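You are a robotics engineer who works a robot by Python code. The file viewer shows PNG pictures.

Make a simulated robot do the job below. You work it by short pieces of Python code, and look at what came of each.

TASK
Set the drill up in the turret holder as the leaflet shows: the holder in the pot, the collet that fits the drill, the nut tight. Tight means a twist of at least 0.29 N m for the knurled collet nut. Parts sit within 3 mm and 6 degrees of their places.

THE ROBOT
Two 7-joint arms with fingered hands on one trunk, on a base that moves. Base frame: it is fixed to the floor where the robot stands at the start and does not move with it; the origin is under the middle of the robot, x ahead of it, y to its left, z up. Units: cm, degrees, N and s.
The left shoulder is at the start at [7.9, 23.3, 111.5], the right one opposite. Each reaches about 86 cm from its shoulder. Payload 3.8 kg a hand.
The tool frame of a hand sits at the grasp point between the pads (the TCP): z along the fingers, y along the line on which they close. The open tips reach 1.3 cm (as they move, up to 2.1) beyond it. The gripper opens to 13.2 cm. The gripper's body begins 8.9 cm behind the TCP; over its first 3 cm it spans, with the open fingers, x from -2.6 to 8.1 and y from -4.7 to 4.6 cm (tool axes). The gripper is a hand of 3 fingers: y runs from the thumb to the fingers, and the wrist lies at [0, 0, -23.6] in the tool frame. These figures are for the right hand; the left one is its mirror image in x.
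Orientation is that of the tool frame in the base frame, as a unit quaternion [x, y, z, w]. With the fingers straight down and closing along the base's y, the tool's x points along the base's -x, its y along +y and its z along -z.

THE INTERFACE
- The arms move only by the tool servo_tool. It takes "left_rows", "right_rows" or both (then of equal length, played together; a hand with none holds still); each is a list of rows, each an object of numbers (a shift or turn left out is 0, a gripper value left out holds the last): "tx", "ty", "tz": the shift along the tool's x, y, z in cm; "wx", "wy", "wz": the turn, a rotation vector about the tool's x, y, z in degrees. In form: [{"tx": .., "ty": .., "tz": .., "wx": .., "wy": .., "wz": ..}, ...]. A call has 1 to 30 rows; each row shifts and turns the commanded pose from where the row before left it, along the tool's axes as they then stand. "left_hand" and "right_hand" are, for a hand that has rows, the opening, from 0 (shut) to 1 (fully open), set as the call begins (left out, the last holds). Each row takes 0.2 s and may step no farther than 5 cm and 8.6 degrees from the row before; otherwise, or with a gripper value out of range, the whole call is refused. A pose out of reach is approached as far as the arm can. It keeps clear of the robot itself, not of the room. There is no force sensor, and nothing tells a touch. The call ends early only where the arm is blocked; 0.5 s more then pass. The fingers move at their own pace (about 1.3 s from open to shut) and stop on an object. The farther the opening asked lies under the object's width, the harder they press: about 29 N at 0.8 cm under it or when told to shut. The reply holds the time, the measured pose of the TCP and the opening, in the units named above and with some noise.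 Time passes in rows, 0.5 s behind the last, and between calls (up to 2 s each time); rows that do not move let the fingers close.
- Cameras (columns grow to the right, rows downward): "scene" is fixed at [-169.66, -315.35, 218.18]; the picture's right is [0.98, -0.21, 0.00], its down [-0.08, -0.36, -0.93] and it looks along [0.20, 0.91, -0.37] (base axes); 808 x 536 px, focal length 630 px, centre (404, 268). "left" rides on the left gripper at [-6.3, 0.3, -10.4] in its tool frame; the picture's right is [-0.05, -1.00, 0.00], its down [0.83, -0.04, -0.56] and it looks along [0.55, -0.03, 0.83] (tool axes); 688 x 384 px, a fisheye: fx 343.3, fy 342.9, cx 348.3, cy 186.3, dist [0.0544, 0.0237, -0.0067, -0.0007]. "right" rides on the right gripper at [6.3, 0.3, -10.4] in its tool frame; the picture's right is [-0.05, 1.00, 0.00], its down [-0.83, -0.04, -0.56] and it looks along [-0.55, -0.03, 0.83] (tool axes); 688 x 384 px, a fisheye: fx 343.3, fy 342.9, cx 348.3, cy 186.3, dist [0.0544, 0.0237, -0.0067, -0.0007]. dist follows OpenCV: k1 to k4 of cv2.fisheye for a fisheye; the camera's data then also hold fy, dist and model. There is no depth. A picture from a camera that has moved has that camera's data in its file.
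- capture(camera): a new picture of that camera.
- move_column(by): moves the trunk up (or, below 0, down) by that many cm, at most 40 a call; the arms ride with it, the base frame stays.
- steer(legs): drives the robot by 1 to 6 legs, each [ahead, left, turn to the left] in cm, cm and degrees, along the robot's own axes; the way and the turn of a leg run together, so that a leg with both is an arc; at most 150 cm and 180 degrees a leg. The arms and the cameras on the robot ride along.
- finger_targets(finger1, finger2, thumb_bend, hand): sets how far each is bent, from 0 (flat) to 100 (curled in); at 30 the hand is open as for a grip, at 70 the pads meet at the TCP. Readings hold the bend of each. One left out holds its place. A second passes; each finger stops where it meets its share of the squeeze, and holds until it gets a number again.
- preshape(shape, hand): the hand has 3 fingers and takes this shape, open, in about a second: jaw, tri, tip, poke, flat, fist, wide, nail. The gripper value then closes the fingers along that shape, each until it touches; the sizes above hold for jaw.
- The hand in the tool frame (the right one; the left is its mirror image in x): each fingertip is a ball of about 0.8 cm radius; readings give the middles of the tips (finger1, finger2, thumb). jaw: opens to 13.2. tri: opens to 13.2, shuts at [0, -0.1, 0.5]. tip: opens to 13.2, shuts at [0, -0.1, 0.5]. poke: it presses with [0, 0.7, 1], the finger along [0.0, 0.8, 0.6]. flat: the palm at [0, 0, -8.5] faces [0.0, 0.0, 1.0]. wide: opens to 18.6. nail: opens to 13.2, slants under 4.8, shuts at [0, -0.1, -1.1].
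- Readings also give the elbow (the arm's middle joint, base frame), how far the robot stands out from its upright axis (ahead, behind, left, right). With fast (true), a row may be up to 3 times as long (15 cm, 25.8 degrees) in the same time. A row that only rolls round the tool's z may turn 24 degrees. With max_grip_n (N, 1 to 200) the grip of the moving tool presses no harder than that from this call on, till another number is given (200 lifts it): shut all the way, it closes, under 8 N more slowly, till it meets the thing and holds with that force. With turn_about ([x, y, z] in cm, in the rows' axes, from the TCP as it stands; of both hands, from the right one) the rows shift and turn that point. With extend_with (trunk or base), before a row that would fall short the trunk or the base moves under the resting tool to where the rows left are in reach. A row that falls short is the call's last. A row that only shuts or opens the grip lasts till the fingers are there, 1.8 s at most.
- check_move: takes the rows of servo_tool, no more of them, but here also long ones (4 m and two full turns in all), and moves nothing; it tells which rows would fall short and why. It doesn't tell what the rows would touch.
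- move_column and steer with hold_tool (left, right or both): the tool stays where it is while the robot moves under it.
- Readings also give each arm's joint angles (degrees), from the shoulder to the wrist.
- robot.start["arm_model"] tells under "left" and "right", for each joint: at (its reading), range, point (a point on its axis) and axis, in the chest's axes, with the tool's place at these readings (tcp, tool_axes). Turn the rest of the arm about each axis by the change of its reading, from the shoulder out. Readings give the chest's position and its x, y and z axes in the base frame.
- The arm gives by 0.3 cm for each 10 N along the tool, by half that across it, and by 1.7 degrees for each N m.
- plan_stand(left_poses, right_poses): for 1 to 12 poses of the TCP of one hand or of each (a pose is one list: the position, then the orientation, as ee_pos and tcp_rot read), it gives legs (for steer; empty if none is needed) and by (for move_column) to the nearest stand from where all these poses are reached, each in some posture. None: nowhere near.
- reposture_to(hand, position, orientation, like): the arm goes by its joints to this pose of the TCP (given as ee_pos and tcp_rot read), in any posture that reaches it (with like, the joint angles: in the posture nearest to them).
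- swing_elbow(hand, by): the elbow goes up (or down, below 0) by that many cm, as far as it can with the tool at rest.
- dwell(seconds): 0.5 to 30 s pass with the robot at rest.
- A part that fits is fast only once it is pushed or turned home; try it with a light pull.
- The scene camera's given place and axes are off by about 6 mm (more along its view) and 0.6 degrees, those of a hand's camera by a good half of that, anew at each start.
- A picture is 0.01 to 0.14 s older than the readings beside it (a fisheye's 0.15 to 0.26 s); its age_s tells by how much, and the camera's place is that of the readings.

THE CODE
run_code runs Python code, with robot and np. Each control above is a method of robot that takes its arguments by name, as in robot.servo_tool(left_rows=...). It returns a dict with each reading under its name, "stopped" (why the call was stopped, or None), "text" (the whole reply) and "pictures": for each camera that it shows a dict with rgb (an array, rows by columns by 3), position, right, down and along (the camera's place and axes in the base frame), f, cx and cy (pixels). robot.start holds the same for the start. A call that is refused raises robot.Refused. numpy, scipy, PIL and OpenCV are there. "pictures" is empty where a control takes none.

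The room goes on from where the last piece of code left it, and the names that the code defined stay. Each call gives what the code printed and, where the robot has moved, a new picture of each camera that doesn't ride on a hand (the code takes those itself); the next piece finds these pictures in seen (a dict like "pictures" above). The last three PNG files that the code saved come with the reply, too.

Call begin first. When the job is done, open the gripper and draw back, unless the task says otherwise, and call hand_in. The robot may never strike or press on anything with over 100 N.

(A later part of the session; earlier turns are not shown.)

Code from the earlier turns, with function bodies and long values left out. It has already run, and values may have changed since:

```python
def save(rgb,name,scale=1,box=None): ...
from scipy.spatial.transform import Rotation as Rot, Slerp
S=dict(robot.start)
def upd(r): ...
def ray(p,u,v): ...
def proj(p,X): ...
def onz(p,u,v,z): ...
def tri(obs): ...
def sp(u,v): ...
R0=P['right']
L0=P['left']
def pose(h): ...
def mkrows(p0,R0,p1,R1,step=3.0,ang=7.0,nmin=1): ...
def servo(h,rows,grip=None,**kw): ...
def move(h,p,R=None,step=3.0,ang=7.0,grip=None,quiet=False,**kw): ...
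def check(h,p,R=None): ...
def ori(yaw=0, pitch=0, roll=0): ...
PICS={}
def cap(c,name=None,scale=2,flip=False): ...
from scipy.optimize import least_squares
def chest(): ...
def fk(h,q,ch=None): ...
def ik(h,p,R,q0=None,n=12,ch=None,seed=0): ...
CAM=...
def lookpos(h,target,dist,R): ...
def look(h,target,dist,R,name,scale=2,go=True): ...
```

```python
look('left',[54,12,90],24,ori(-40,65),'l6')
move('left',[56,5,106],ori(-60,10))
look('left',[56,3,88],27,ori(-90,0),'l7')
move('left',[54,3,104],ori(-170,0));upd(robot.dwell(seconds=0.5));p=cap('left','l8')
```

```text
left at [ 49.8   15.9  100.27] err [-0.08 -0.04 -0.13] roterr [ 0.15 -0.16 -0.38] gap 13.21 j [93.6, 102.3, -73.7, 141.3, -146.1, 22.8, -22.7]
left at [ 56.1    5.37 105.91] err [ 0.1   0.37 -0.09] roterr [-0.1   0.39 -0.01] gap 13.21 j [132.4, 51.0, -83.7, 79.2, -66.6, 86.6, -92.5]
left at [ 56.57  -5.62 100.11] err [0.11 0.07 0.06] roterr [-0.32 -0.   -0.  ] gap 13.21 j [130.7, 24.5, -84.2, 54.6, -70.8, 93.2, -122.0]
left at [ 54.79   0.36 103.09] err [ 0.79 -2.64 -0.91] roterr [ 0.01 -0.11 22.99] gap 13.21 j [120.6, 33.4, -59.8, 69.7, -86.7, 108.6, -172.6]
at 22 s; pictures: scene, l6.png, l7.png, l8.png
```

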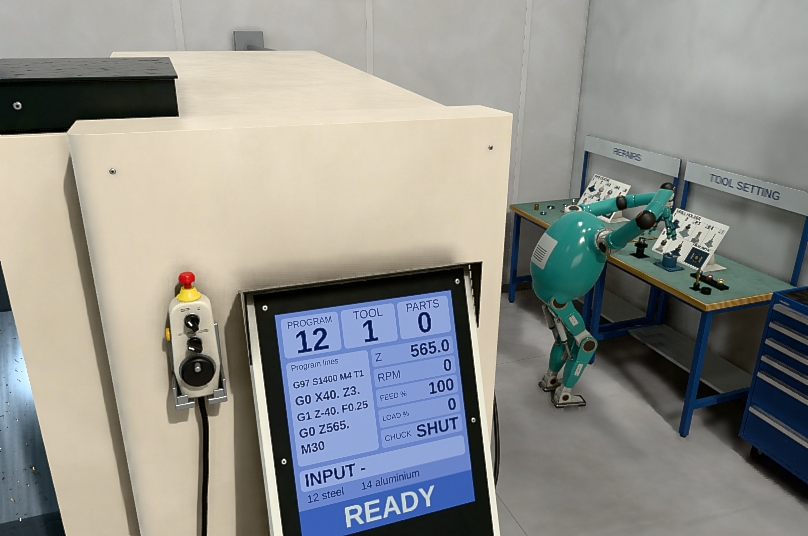

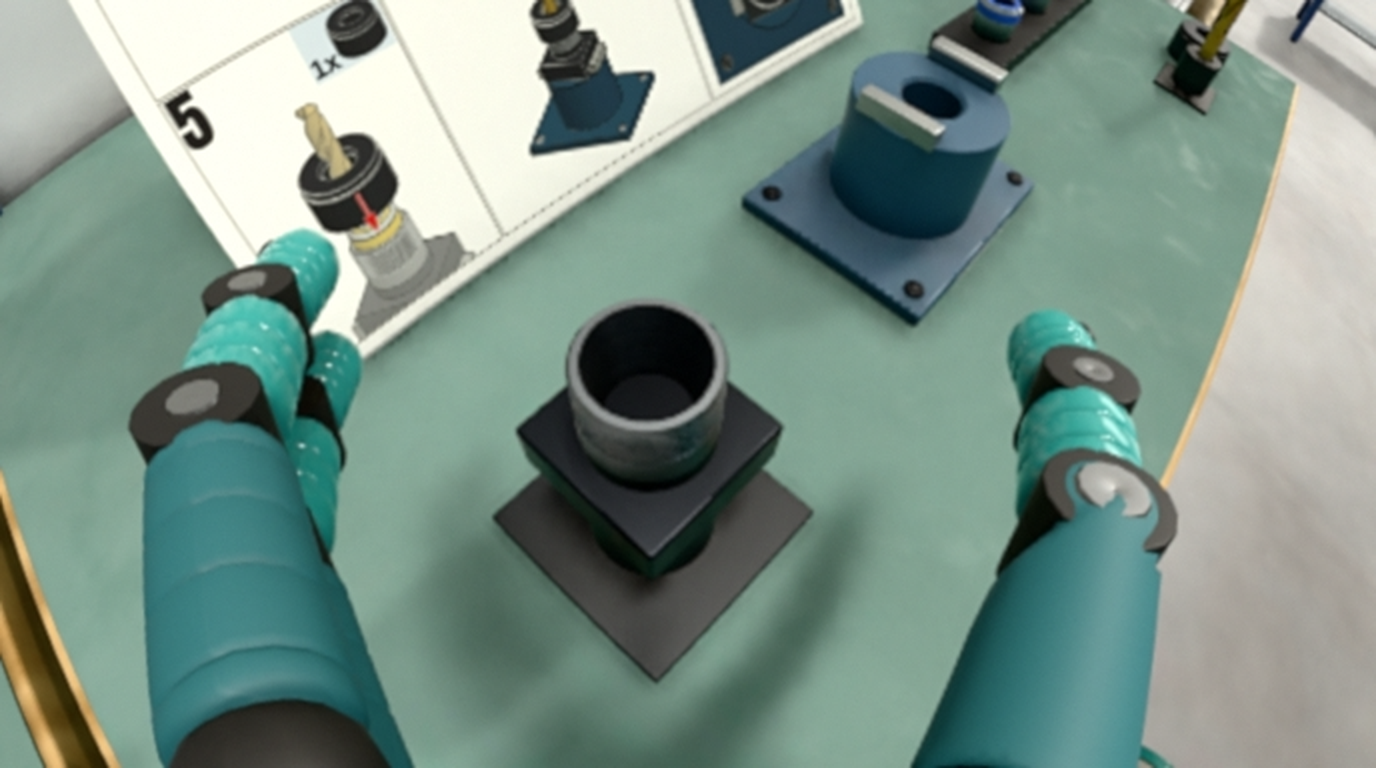

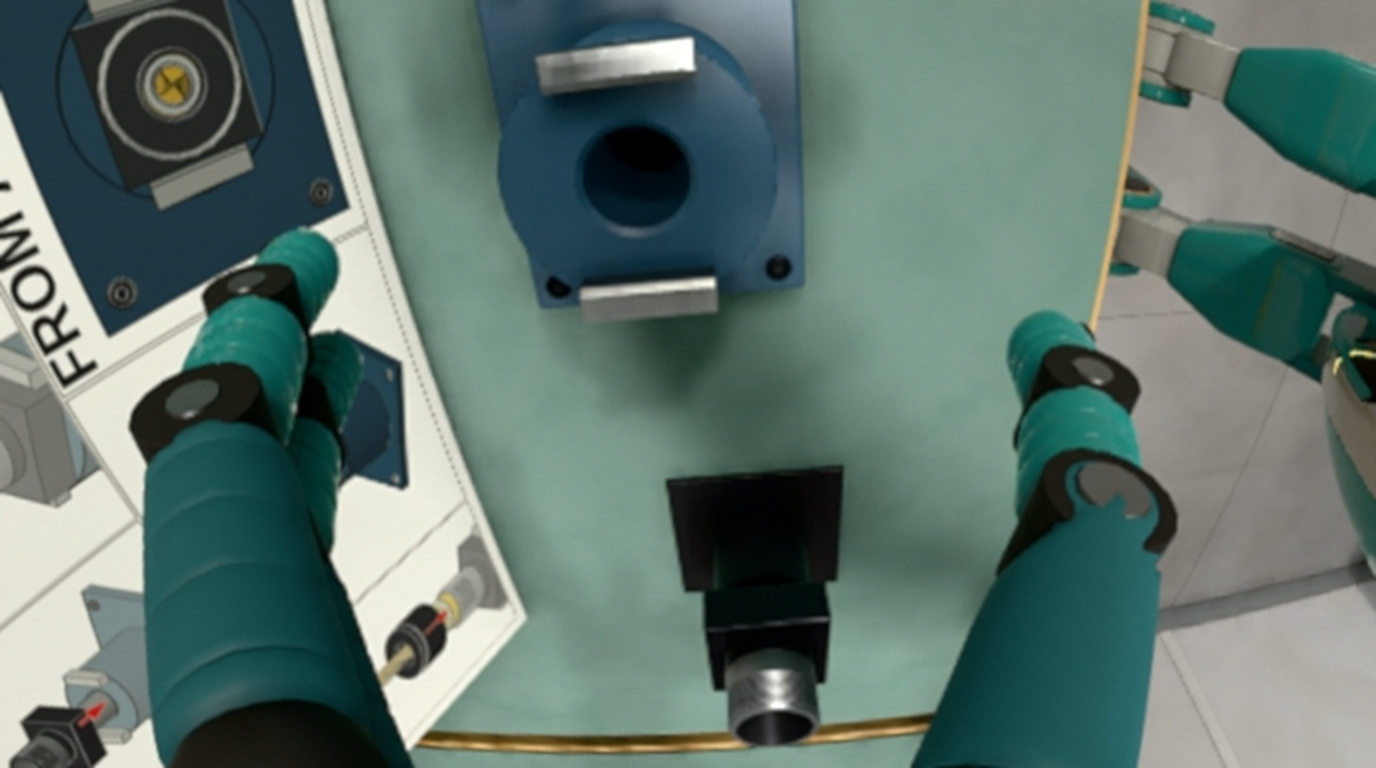

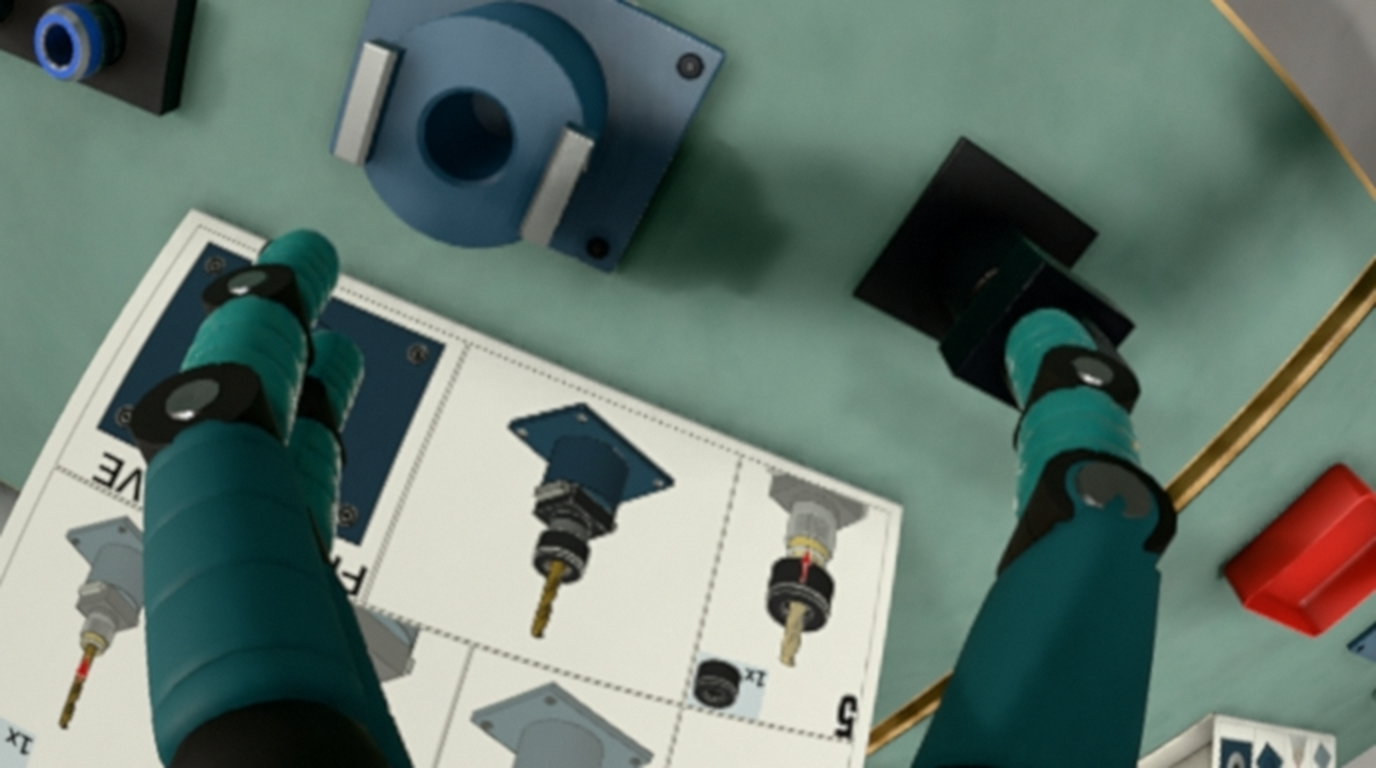

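```python
move('left',[56,3,105],ori(-40,0))
move('left',[56,7,103],ori(80,0));upd(robot.dwell(seconds=0.5));p=cap('left','l9')
move('left',[53,-3,102],ori(150,0));upd(robot.dwell(seconds=0.5));p=cap('left','l10')
move('left',[60,3,105],ori(60,0))
move('left',[62,3,102],ori(0,0));upd(robot.dwell(seconds=0.5));p=cap('left','l11')
```

```text
left at [ 55.74   2.94 104.86] err [-0.26 -0.06 -0.14] roterr [-0.11  0.04  0.12] gap 13.21 j [128.0, 39.0, -75.1, 68.1, -74.6, 100.8, -70.8]
left at [ 56.09   7.19 103.16] err [0.09 0.19 0.16] roterr [0.09 0.07 0.18] gap 13.21 j [132.6, 46.6, -87.7, 74.2, -67.0, 93.1, 45.7]
left at [ 53.04  -3.19 101.9 ] err [ 0.04 -0.19 -0.1 ] roterr [0.39 0.13 0.09] gap 13.21 j [138.4, 33.0, -94.0, 69.4, -60.5, 87.8, 122.5]
left at [ 59.91   3.1  105.06] err [-0.09  0.1   0.06] roterr [-0.31  0.08  0.  ] gap 13.21 j [132.6, 33.8, -84.0, 52.1, -70.2, 98.9, 17.7]
left at [ 61.96   2.95 101.99] err [-0.04 -0.05 -0.01] roterr [ 0.23 -0.23 -0.34] gap 13.21 j [128.6, 30.0, -80.9, 45.9, -75.9, 98.7, -45.8]
at 39 s; pictures: scene, l9.png, l10.png, l11.png
```

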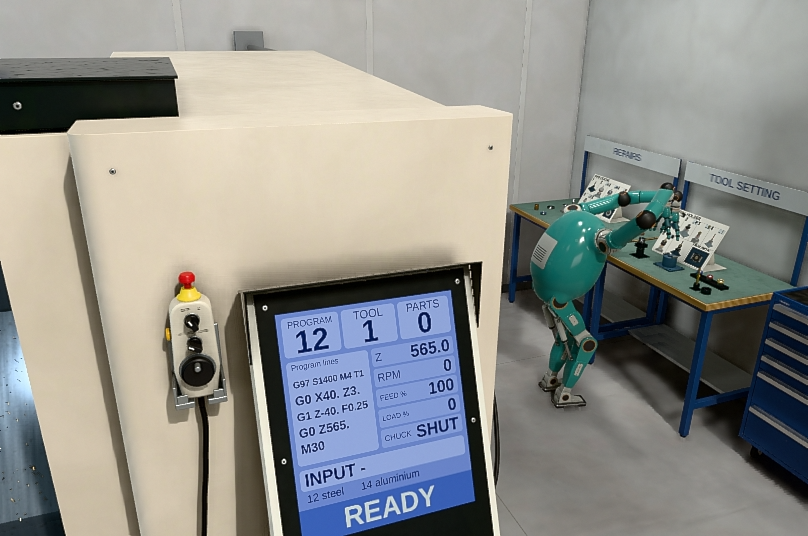

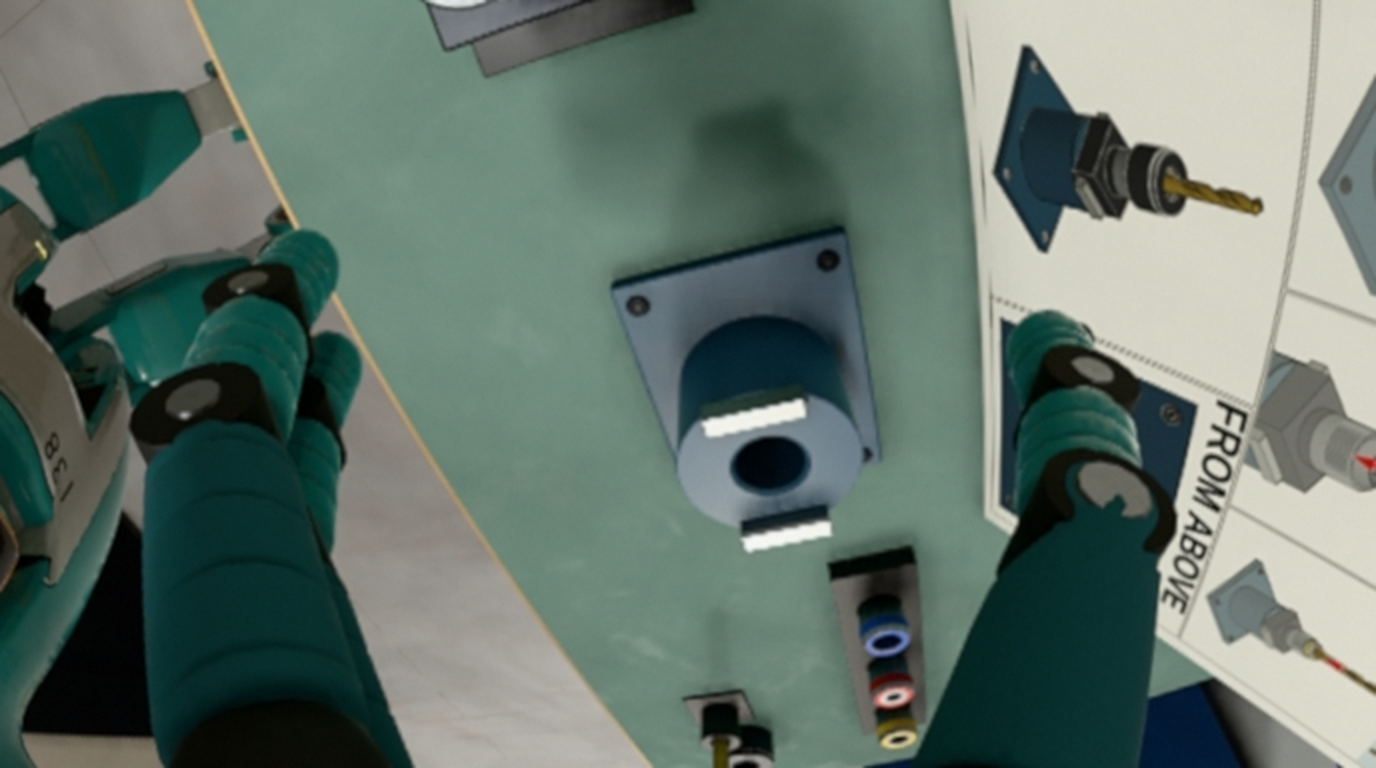

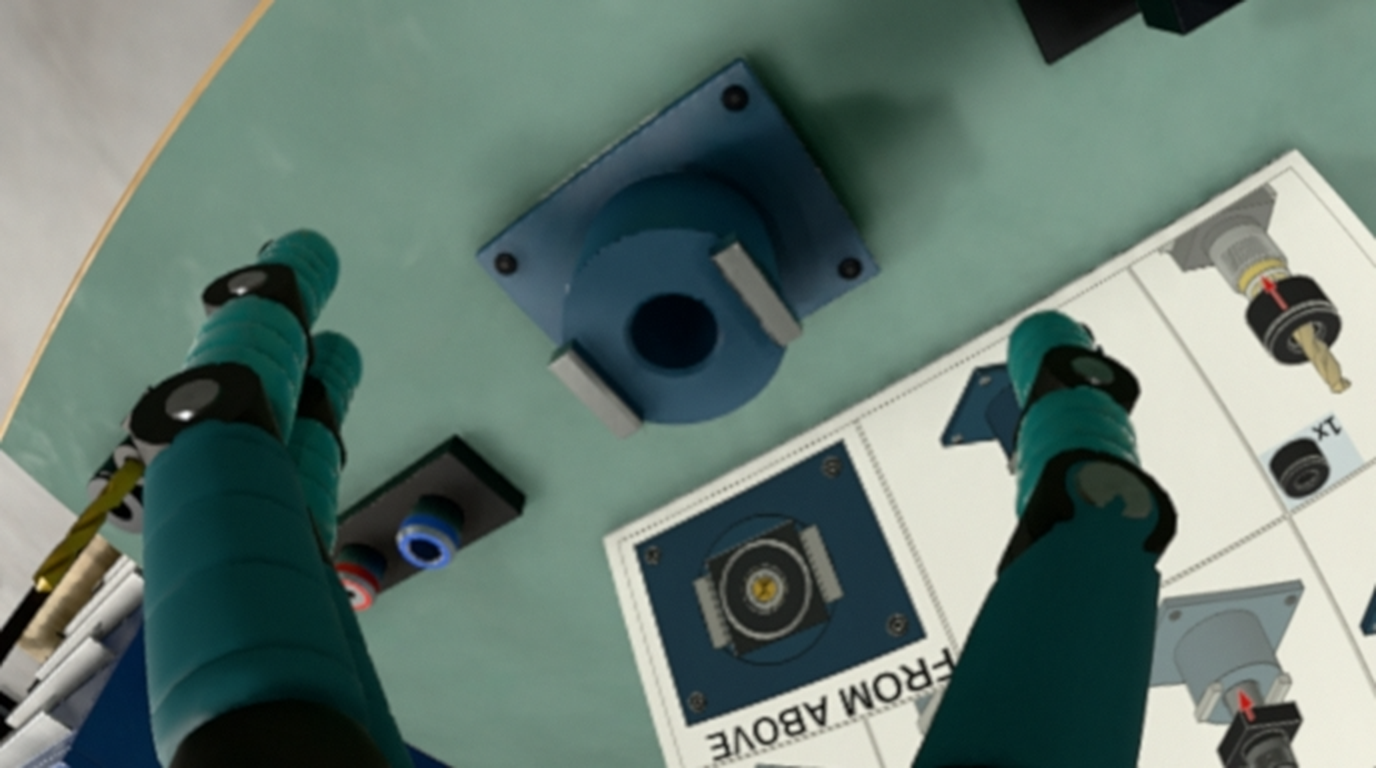

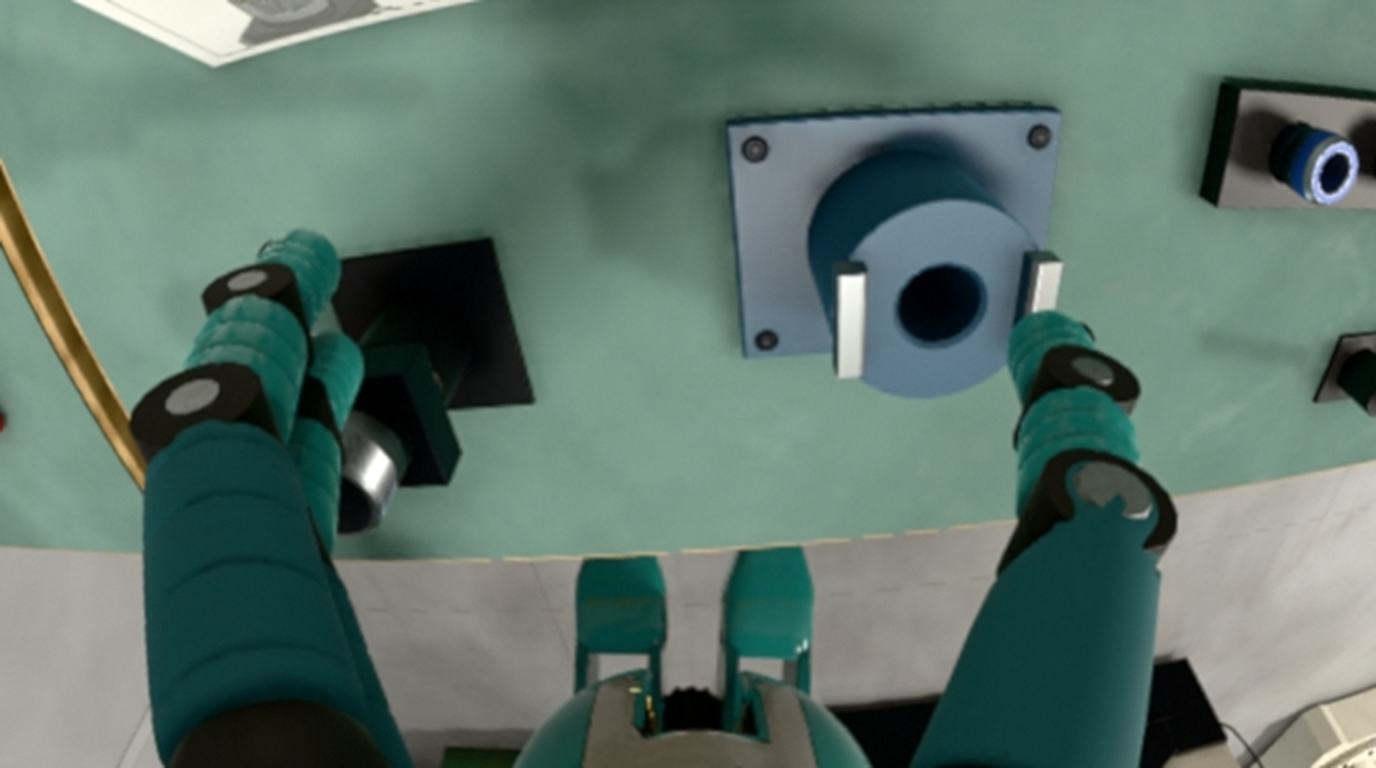

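```python
PICS['l0']=L0;PICS['r0']=R0
OBS={'l4':dict(A=(499,333),B=(805,302),C=(524,561),D=(828,528),H=(663,441),k1=(517,390),k2=(552,387),k3=(566,526),k4=(532,529),m1=(762,364),m2=(793,363),m3=(805,501),m4=(776,504)),
'l5':dict(A=(993,199),D=(1216,371),H=(1197,266),a=(541,304),b=(745,285),c=(560,511),d=(766,490),fa=(551,322),fb=(720,305),fc=(566,493),fd=(738,474),rim=(636,401),k1=(1128,214),k2=(1147,213),k3=(1163,319),k4=(1143,321),m1=(1254,213),m2=(1273,212),m3=(1288,307),m4=(1270,309)),
'l6':dict(A=(771,193),C=(913,289),D=(1015,178),H=(932,99),a=(495,517),c=(656,680),d=(812,513),fa=(518,431),fc=(652,557),fd=(781,428),rim=(647,364)),
'l7':dict(A=(558,287),C=(778,267),H=(635,178),b=(667,481),d=(843,466),fb=(706,626),fd=(829,617)),
'l8':dict(A=(598,247),C=(689,66),H=(466,135),d=(962,137),b=(853,294),c=(1098,234),m4=(390,46),m3=(366,42),m2=(334,156),m1=(360,164)),
'l9':dict(C=(638,305),A=(827,260),H=(770,464),d=(486,76)),
'l10':dict(C=(735,97),A=(849,268),D=(505,264),H=(673,332),b=(1049,64)),
'l11':dict(A=(755,149),B=(1039,136),C=(766,340),H=(940,304),b=(492,239),d=(535,403),k1=(838,275),k2=(865,274),k3=(861,377),k4=(837,378)),
'l1':dict(A=(657,680),H=(798,714),k1=(710,678),k2=(730,676),k3=(742,761),k4=(721,764)),
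'l0':dict(C=(785,12),D=(1027,8),rim=(340,62),d=(549,97))}
def corr(p,x):
    # x: offset in camera axes (3) + rotvec deg (3)
    M=np.array([p['right'],p['down'],p['along']],float).T
    U,_,Vt=np.linalg.svd(M);M=U@Vt
    q=dict(p);q['position']=np.array(p['position'])+M@x[:3]
    M2=M@Rot.from_rotvec(np.radians(x[3:6])).as_matrix()
    q['right'],q['down'],q['along']=M2.T;return q
def px(U): return np.array(U,float)/2-0.25
def BA(OBS,fixed={},pv=(0.04,0.08)):
    names=sorted({k for o in OBS.values() for k in o if k not in fixed})
    names=[n for n in names if sum(n in o for o in OBS.values())>=2]
    X0=[tri([(PICS[v],*px(o[n])) for v,o in OBS.items() if n in o])[0] for n in names]
    views=list(OBS)
    def f(x,detail=False):
        c={'l':x[:6],'r':x[6:12]};X=dict(zip(names,x[12:12+3*len(names)].reshape(-1,3)));X.update(fixed)
        dv=x[12+3*len(names):].reshape(-1,6)
        res=[x[0:3]/0.35,x[3:6]/0.35,x[6:9]/.35,x[9:12]/.35,(dv[:,:3]/pv[0]).ravel(),(dv[:,3:]/pv[1]).ravel()]
        for i,v in enumerate(views):
            q=corr(PICS[v],c[v[0]]+dv[i]);ns=[n for n in OBS[v] if n in X]
            e=proj(q,np.array([X[n] for n in ns]))-np.array([px(OBS[v][n]) for n in ns])
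            if detail: print(v,dv[i],{n:round(float(np.linalg.norm(k)),1) for n,k in zip(ns,e)})
            res.append(e.ravel()/0.6)
        return np.concatenate(res)
    r=least_squares(f,np.r_[np.zeros(12),np.ravel(X0),np.zeros(6*len(views))],loss='soft_l1')
    f(r.x,True)
    cov=np.linalg.inv(r.jac.T@r.jac);sd=np.sqrt(np.diag(cov))
    print('cam l',r.x[:6],sd[:6]);print('cam r',r.x[6:12],sd[6:12])
    X=dict(zip(names,r.x[12:12+3*len(names)].reshape(-1,3)))
    for i,n in enumerate(names): print(n,X[n],sd[12+3*i:15+3*i])
    return {'l':r.x[:6],'r':r.x[6:12]},X
CC,X=BA(OBS)
```

```text
l4 [-0.02  0.06 -0.01 -0.05  0.01 -0.03] {'A': 0.4, 'B': 0.4, 'C': 0.7, 'D': 0.3, 'H': 0.8, 'k1': 0.2, 'k2': 0.5, 'k3': 0.9, 'k4': 0.2, 'm1': 0.7, 'm2': 0.8, 'm3': 0.1, 'm4': 0.8}
l5 [-0.04 -0.01  0.01  0.03 -0.03 -0.02] {'A': 0.2, 'D': 1.7, 'H': 0.8, 'a': 0.3, 'b': 0.3, 'c': 0.5, 'd': 0.1, 'fa': 0.2, 'fb': 0.3, 'fc': 0.1, 'fd': 0.4, 'rim': 0.3, 'k1': 0.2, 'k2': 0.5, 'k3': 0.2, 'k4': 0.3, 'm1': 0.3, 'm2': 0.2, 'm3': 0.2, 'm4': 0.5}
l6 [ 0.09  0.    0.01 -0.05  0.1   0.01] {'A': 0.5, 'C': 0.4, 'D': 0.1, 'H': 0.3, 'a': 0.3, 'c': 0.3, 'd': 0.4, 'fa': 0.2, 'fc': 0.1, 'fd': 0.4, 'rim': 0.1}
l7 [-0.01 -0.01 -0.01 -0.01 -0.03  0.03] {'A': 0.1, 'C': 0.3, 'H': 0.9, 'b': 0.4, 'd': 0.3, 'fb': 0.4, 'fd': 0.3}
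l8 [ 0.    0.01 -0.01 -0.01  0.    0.02] {'A': 0.4, 'C': 0.6, 'H': 0.8, 'd': 0.5, 'b': 0.3, 'c': 0.1, 'm4': 1.0, 'm3': 0.2, 'm2': 0.9, 'm1': 1.0}
l9 [ 0.   -0.02 -0.02  0.05  0.01 -0.01] {'C': 0.2, 'A': 0.4, 'H': 0.3, 'd': 0.4}
l10 [-0.    0.01  0.01 -0.02 -0.   -0.04] {'C': 0.4, 'A': 0.4, 'D': 0.3, 'H': 0.8, 'b': 0.9}
l11 [ 0.05 -0.   -0.02  0.01  0.01  0.02] {'A': 0.2, 'B': 0.4, 'C': 0.2, 'H': 0.5, 'b': 1.0, 'd': 0.9, 'k1': 0.4, 'k2': 1.4, 'k3': 0.9, 'k4': 0.2}
l1 [-0.04 -0.01  0.01  0.04 -0.07  0.02] {'A': 0.5, 'H': 0.5, 'k1': 0.8, 'k2': 0.3, 'k3': 0.4, 'k4': 0.1}
l0 [ 0.02  0.    0.02 -0.01  0.03  0.01] {'C': 0.3, 'D': 0.5, 'rim': 0.4, 'd': 0.4}
cam l [ 0.36 -0.16 -0.31 -0.48  0.03  0.33] [0.05 0.07 0.07 0.13 0.11 0.12]
cam r [ 0.  0.  0. -0.  0.  0.] [0.35 0.35 0.35 0.35 0.35 0.35]
A [61.36  0.37 86.18] [0.04 0.03 0.08]
B [ 63.03 -11.33  86.09] [0.06 0.08 0.19]
C [52.67 -0.87 86.21] [0.03 0.03 0.08]
D [ 54.31 -12.53  86.22] [0.05 0.07 0.12]
H [57.87 -6.13 91.87] [0.03 0.04 0.07]
a [55.59 20.24 85.29] [0.09 0.07 0.23]
b [56.8  11.47 85.27] [0.05 0.06 0.1 ]
c [46.77 19.02 85.47] [0.06 0.07 0.13]
d [48.01 10.21 85.22] [0.04 0.05 0.09]
fa [54.1  18.28 93.  ] [0.07 0.06 0.13]
fb [54.86 12.94 92.92] [0.05 0.06 0.09]
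fc [48.73 17.51 93.2 ] [0.05 0.06 0.13]
fd [49.53 12.15 92.93] [0.05 0.05 0.08]
k1 [59.25 -1.99 92.93] [0.04 0.04 0.08]
k2 [59.37 -2.95 92.89] [0.04 0.04 0.08]
k3 [55.44 -3.45 92.97] [0.04 0.05 0.09]
k4 [55.32 -2.53 92.96] [0.04 0.04 0.07]
m1 [60.25 -8.82 92.75] [0.05 0.07 0.12]
m2 [60.31 -9.65 93.07] [0.05 0.07 0.13]
m3 [ 56.42 -10.17  93.1 ] [0.04 0.06 0.11]
m4 [56.27 -9.46 92.77] [0.05 0.07 0.12]
rim [51.78 15.23 96.65] [0.05 0.05 0.07]
at 39 s; pictures: none, as the robot has not moved
```

```python
move('left',[50,18,110],ori(0,0))
for nm,p,R in [('a',[45,-35,112],ori(180)),('collet',[66,-38,88],ori(180)),('collet90',[66,-38,88],ori(90)),('nut',[55,-45,87],ori(180)),('nut90',[55,-45,87],ori(90)),('pot hi',[58,-6,112],ori(180))]:
    print(nm)
    for o in ik('right',np.array(p),R,[131,44,-92,68,-67,89,-40],n=6): print('  ',round(o[0]),o[1].round(0),o[2].round(0))
print(S['chest position'],S['robot x, y, heading'])
```

```text
left at [ 50.04  17.73 109.86] err [ 0.04 -0.27 -0.14] roterr [-0.46  0.    0.34] gap 13.21 j [131.0, 66.6, -75.7, 90.9, -66.3, 104.2, -32.9]
a
   14 [ -8. 133.  50.  87. 127. -99. 118.] [ 18. -46. 129.]
   13 [ -5. 134.  45.  87. -51.  98. -64.] [ 18. -46. 130.]
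   12 [ 149.    1.   99.   97. -119. -103.   21.] [ 33.  -9. 127.]
   6 [137.  92. -84.  97. -65. 109. -52.] [ 21. -50. 125.]
collet
   31 [109.  58. -90.  43. -75.  84. -82.] [ 36. -39. 114.]
   28 [106.  58. -81.  43. -81.  87. -82.] [ 36. -39. 113.]
   28 [106.  58. -80.  43.  98. -87.  98.] [ 36. -39. 113.]
   22 [113.  17.  99.  43. -84. -93.  54.] [ 40. -23. 110.]
collet90
   31 [109.  58. -90.  43. -75.  84.   8.] [ 36. -39. 114.]
   0 [ 104.   58.  -76.   43.   95.  -89. -172.] [ 36. -39. 112.]
nut
   35 [101.  85. -84.  79. -78.  80. -74.] [ 26. -50. 115.]
   34 [ 97.  85. -79.  79. 100. -81. 106.] [ 26. -50. 115.]
   29 [ 89.  83. -66.  78. -84.  86. -74.] [ 26. -51. 113.]
   27 [117.  12. 108.  79. -91. -88.  24.] [ 40. -19. 112.]
   6 [-52. 141.  52.  66. 126. -68.  95.] [ 27. -45. 120.]
nut90
   35 [101.  85. -84.  79. -78.  80.  16.] [ 26. -50. 115.]
   30 [ 90.  84. -68.  78. -84.  85.  16.] [ 26. -51. 113.]
   8 [  93.   84.  -72.   79.   98.  -84. -164.] [ 26. -50. 114.]
pot hi
   14 [143.  38. -95.  53. -58. 101. -46.] [ 36. -24. 129.]
   12 [ 141.   39.  -90.   53.  118. -103.  136.] [ 36. -25. 128.]
   5 [ 151.  -10.  114.   53. -103. -110.   79.] [ 30.  -4. 125.]
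[3.34, 0.01, 110.2] [0.14, 0.14, 0.3]
at 41 s; pictures: scene
```

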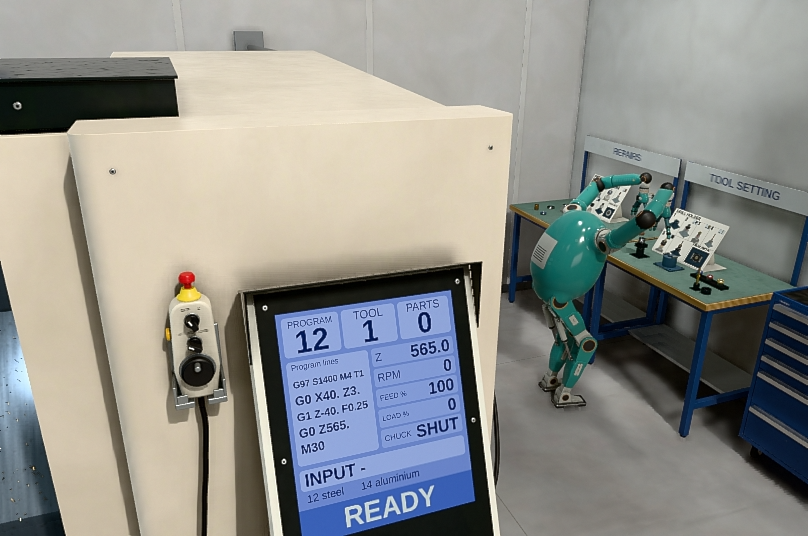

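```python
sol=ik('right',np.array([48,-28,112]),ori(90),[135,70,-88,80,-65,100,30],n=1);print(sol)
r=upd(robot.reposture_to(hand='right',position=[48,-28,112],orientation=list(ori(90).as_quat()),like=[float(x) for x in sol[0][1]]))
print(r['text'])
p=cap('right','r1')
```

```text
[(np.float64(9.816968344431373), array([139.89,  81.18, -87.65,  93.25, -62.92, 105.18,  44.08]), array([ 25.8 , -45.85, 126.54]))]
time_s: 44.8
left_ee_pos: [49.99, 17.72, 109.82]
left_tcp_rot: [-0.004, 1.0, -0.003, -0.001]
left_finger_gap: 13.21
left_shape: jaw
left_bend: [30.0, 30.0, 30.0]
left_fingertips: [[-1.21, 7.37, 0.43], [1.23, 7.41, 0.53], [0.01, -7.48, 0.48]]
left_joint angles: [132.4, 66.8, -77.5, 90.9, -65.5, 103.6, -33.1]
left_elbow: [31.99, 40.37, 125.22]
right_ee_pos: [48.1, -27.92, 112.03]
right_tcp_rot: [0.708, -0.706, -0.002, 0.001]
right_finger_gap: 13.2
right_shape: jaw
right_bend: [30.0, 30.0, 30.0]
right_fingertips: [[1.16, 7.39, 0.48], [-1.26, 7.43, 0.46], [0.03, -7.53, 0.36]]
right_joint angles: [138.7, 81.0, -85.8, 93.0, -63.2, 106.0, 44.3]
right_elbow: [26.03, -46.01, 126.25]
trunk travel left (down, up): [-40.0, 8.2]
robot x, y, heading: [0.14, 0.14, 0.3]
stands out: [58.7, 28.0, 47.0, 53.1]
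chest position: [3.37, -0.05, 110.17]
chest axes: [[0.9154, -0.0001, -0.4026], [0.0, 1.0, -0.0001], [0.4026, 0.0001, 0.9154]]
at 45 s; pictures: scene, r1.png
```

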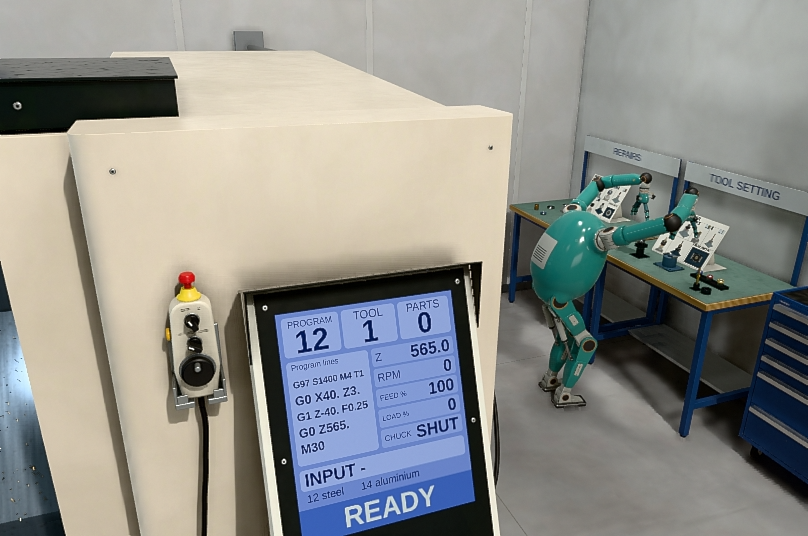

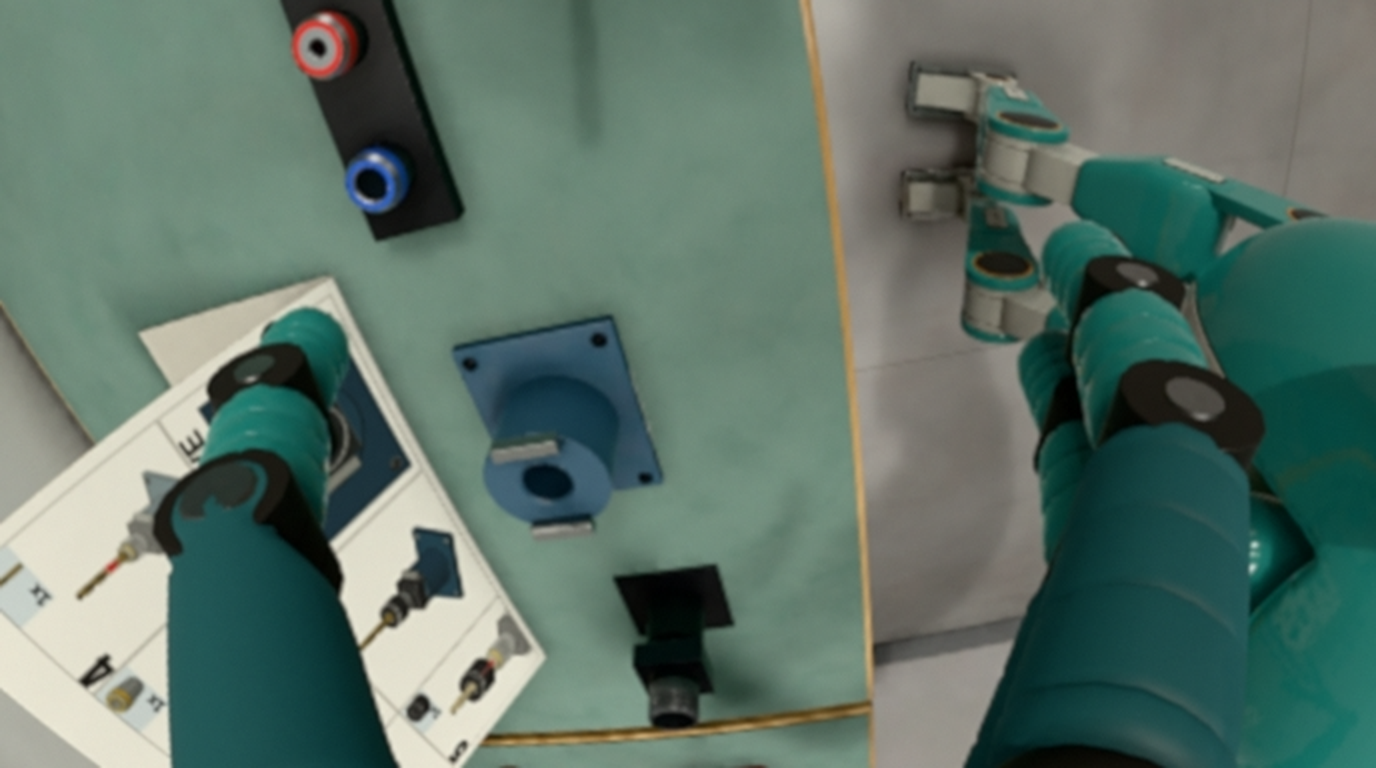

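```python
RZ180=Rot.from_euler('z',180,degrees=True)
def oriR(yaw=0,pitch=0,roll=0): return ori(yaw,pitch,roll)*RZ180
move('right',[54,-30,108],oriR(-40,10))
look('right',[65,-31,88],19,oriR(0,34),'r2')
move('right',[58,-38,108],oriR(0,34))
look('right',[53,-42,88],28,oriR(0,34),'r3')
```

```text
right at [ 53.83 -29.94 108.09] err [-0.17  0.06  0.09] roterr [-0.17 -0.45 -0.17] gap 13.2 j [131.7, 78.8, -84.3, 92.7, -77.6, 99.7, -7.7]
right at [ 65.59 -31.29  94.86] err [ 0.09 -0.06  0.01] roterr [ 0.14  0.03 -0.08] gap 13.2 j [112.0, 81.2, -87.5, 97.7, -103.0, 56.9, -41.0]
right at [ 58.19 -38.19 107.87] err [ 0.19 -0.19 -0.13] roterr [ 0.14  0.03 -0.08] gap 13.2 j [120.4, 98.5, -78.4, 103.7, -89.1, 71.5, -54.8]
right at [ 53.45 -42.51 103.92] err [-0.01 -0.03  0.07] roterr [-0.22  0.03 -0.07] gap 13.2 j [114.8, 110.2, -80.1, 112.6, -88.8, 64.3, -58.0]
at 53 s; pictures: scene, r2.png, r3.png
```

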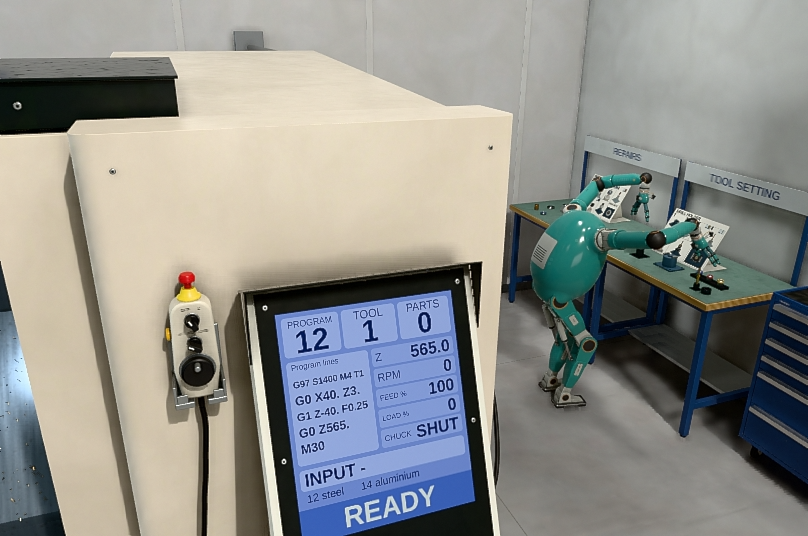

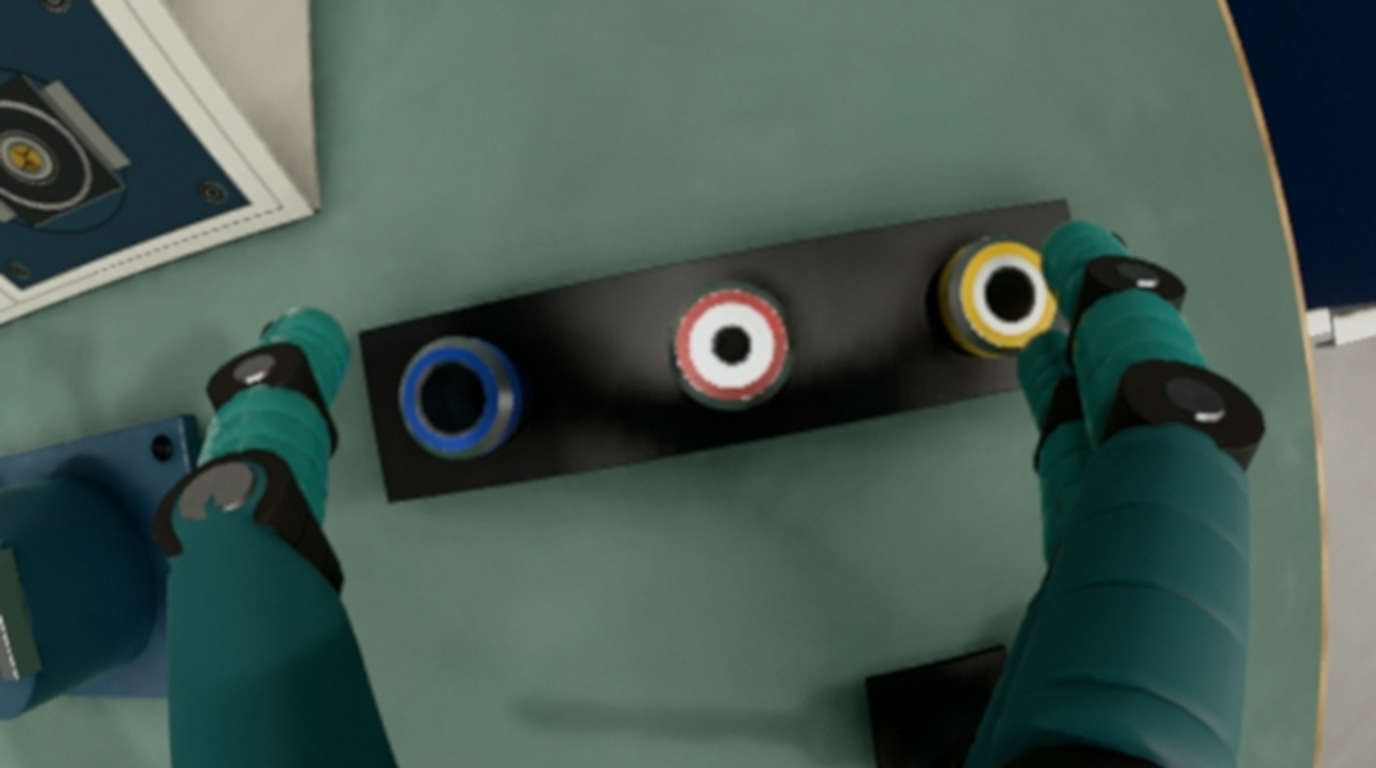

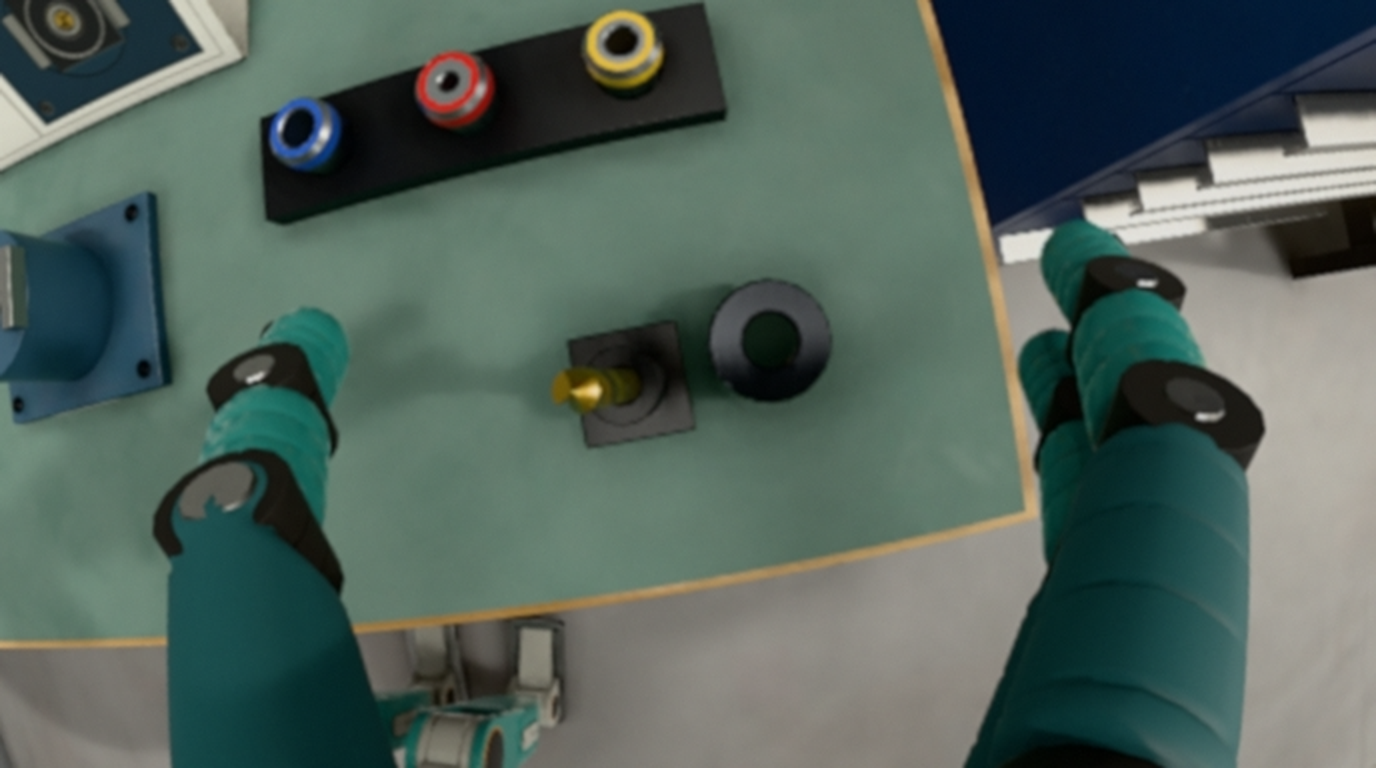

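```python
move('right',[60,-41,106],oriR(0,0))
move('right',[61,-41,103],oriR(0,-8));upd(robot.dwell(seconds=0.5));p=cap('right','r4')
move('right',[58,-41,105],oriR(-90,0))
move('right',[59,-44,103],oriR(-90,-5));upd(robot.dwell(seconds=0.5));p=cap('right','r5')
move('right',[52,-40,105],oriR(-170,0))
move('right',[50,-40,103],oriR(-170,-8));upd(robot.dwell(seconds=0.5));p=cap('right','r6')
```

```text
right at [ 59.91 -41.   106.  ] err [-0.09  0.    0.  ] roterr [0.11 0.11 0.34] gap 13.2 j [124.5, 72.0, -85.3, 54.2, -76.5, 103.6, -80.1]
right at [ 61.05 -40.76 102.98] err [ 0.05  0.24 -0.02] roterr [ 0.33 -0.09 -0.25] gap 13.2 j [121.8, 61.2, -87.3, 35.7, -76.8, 108.6, -88.4]
right at [ 58.07 -41.06 104.88] err [ 0.07 -0.06 -0.12] roterr [-0.57 -0.08 -0.16] gap 13.2 j [128.3, 77.1, -92.1, 63.7, -72.8, 100.1, 13.9]
right at [ 58.95 -43.9  103.19] err [-0.05  0.1   0.19] roterr [0.27 0.06 0.57] gap 13.2 j [123.8, 76.6, -90.7, 53.8, -69.3, 99.1, 4.2]
right at [ 51.98 -40.17 104.95] err [-0.02 -0.17 -0.05] roterr [ 0.02 -0.23 -0.48] gap 13.2 j [134.2, 88.3, -97.3, 83.9, -69.6, 97.5, 103.1]
right at [ 50.05 -39.88 102.93] err [ 0.05  0.12 -0.07] roterr [-0.02  0.06  0.12] gap 13.2 j [133.2, 97.7, -96.2, 98.3, -72.6, 88.5, 107.2]
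at 64 s; pictures: scene, r4.png, r5.png, r6.png
```

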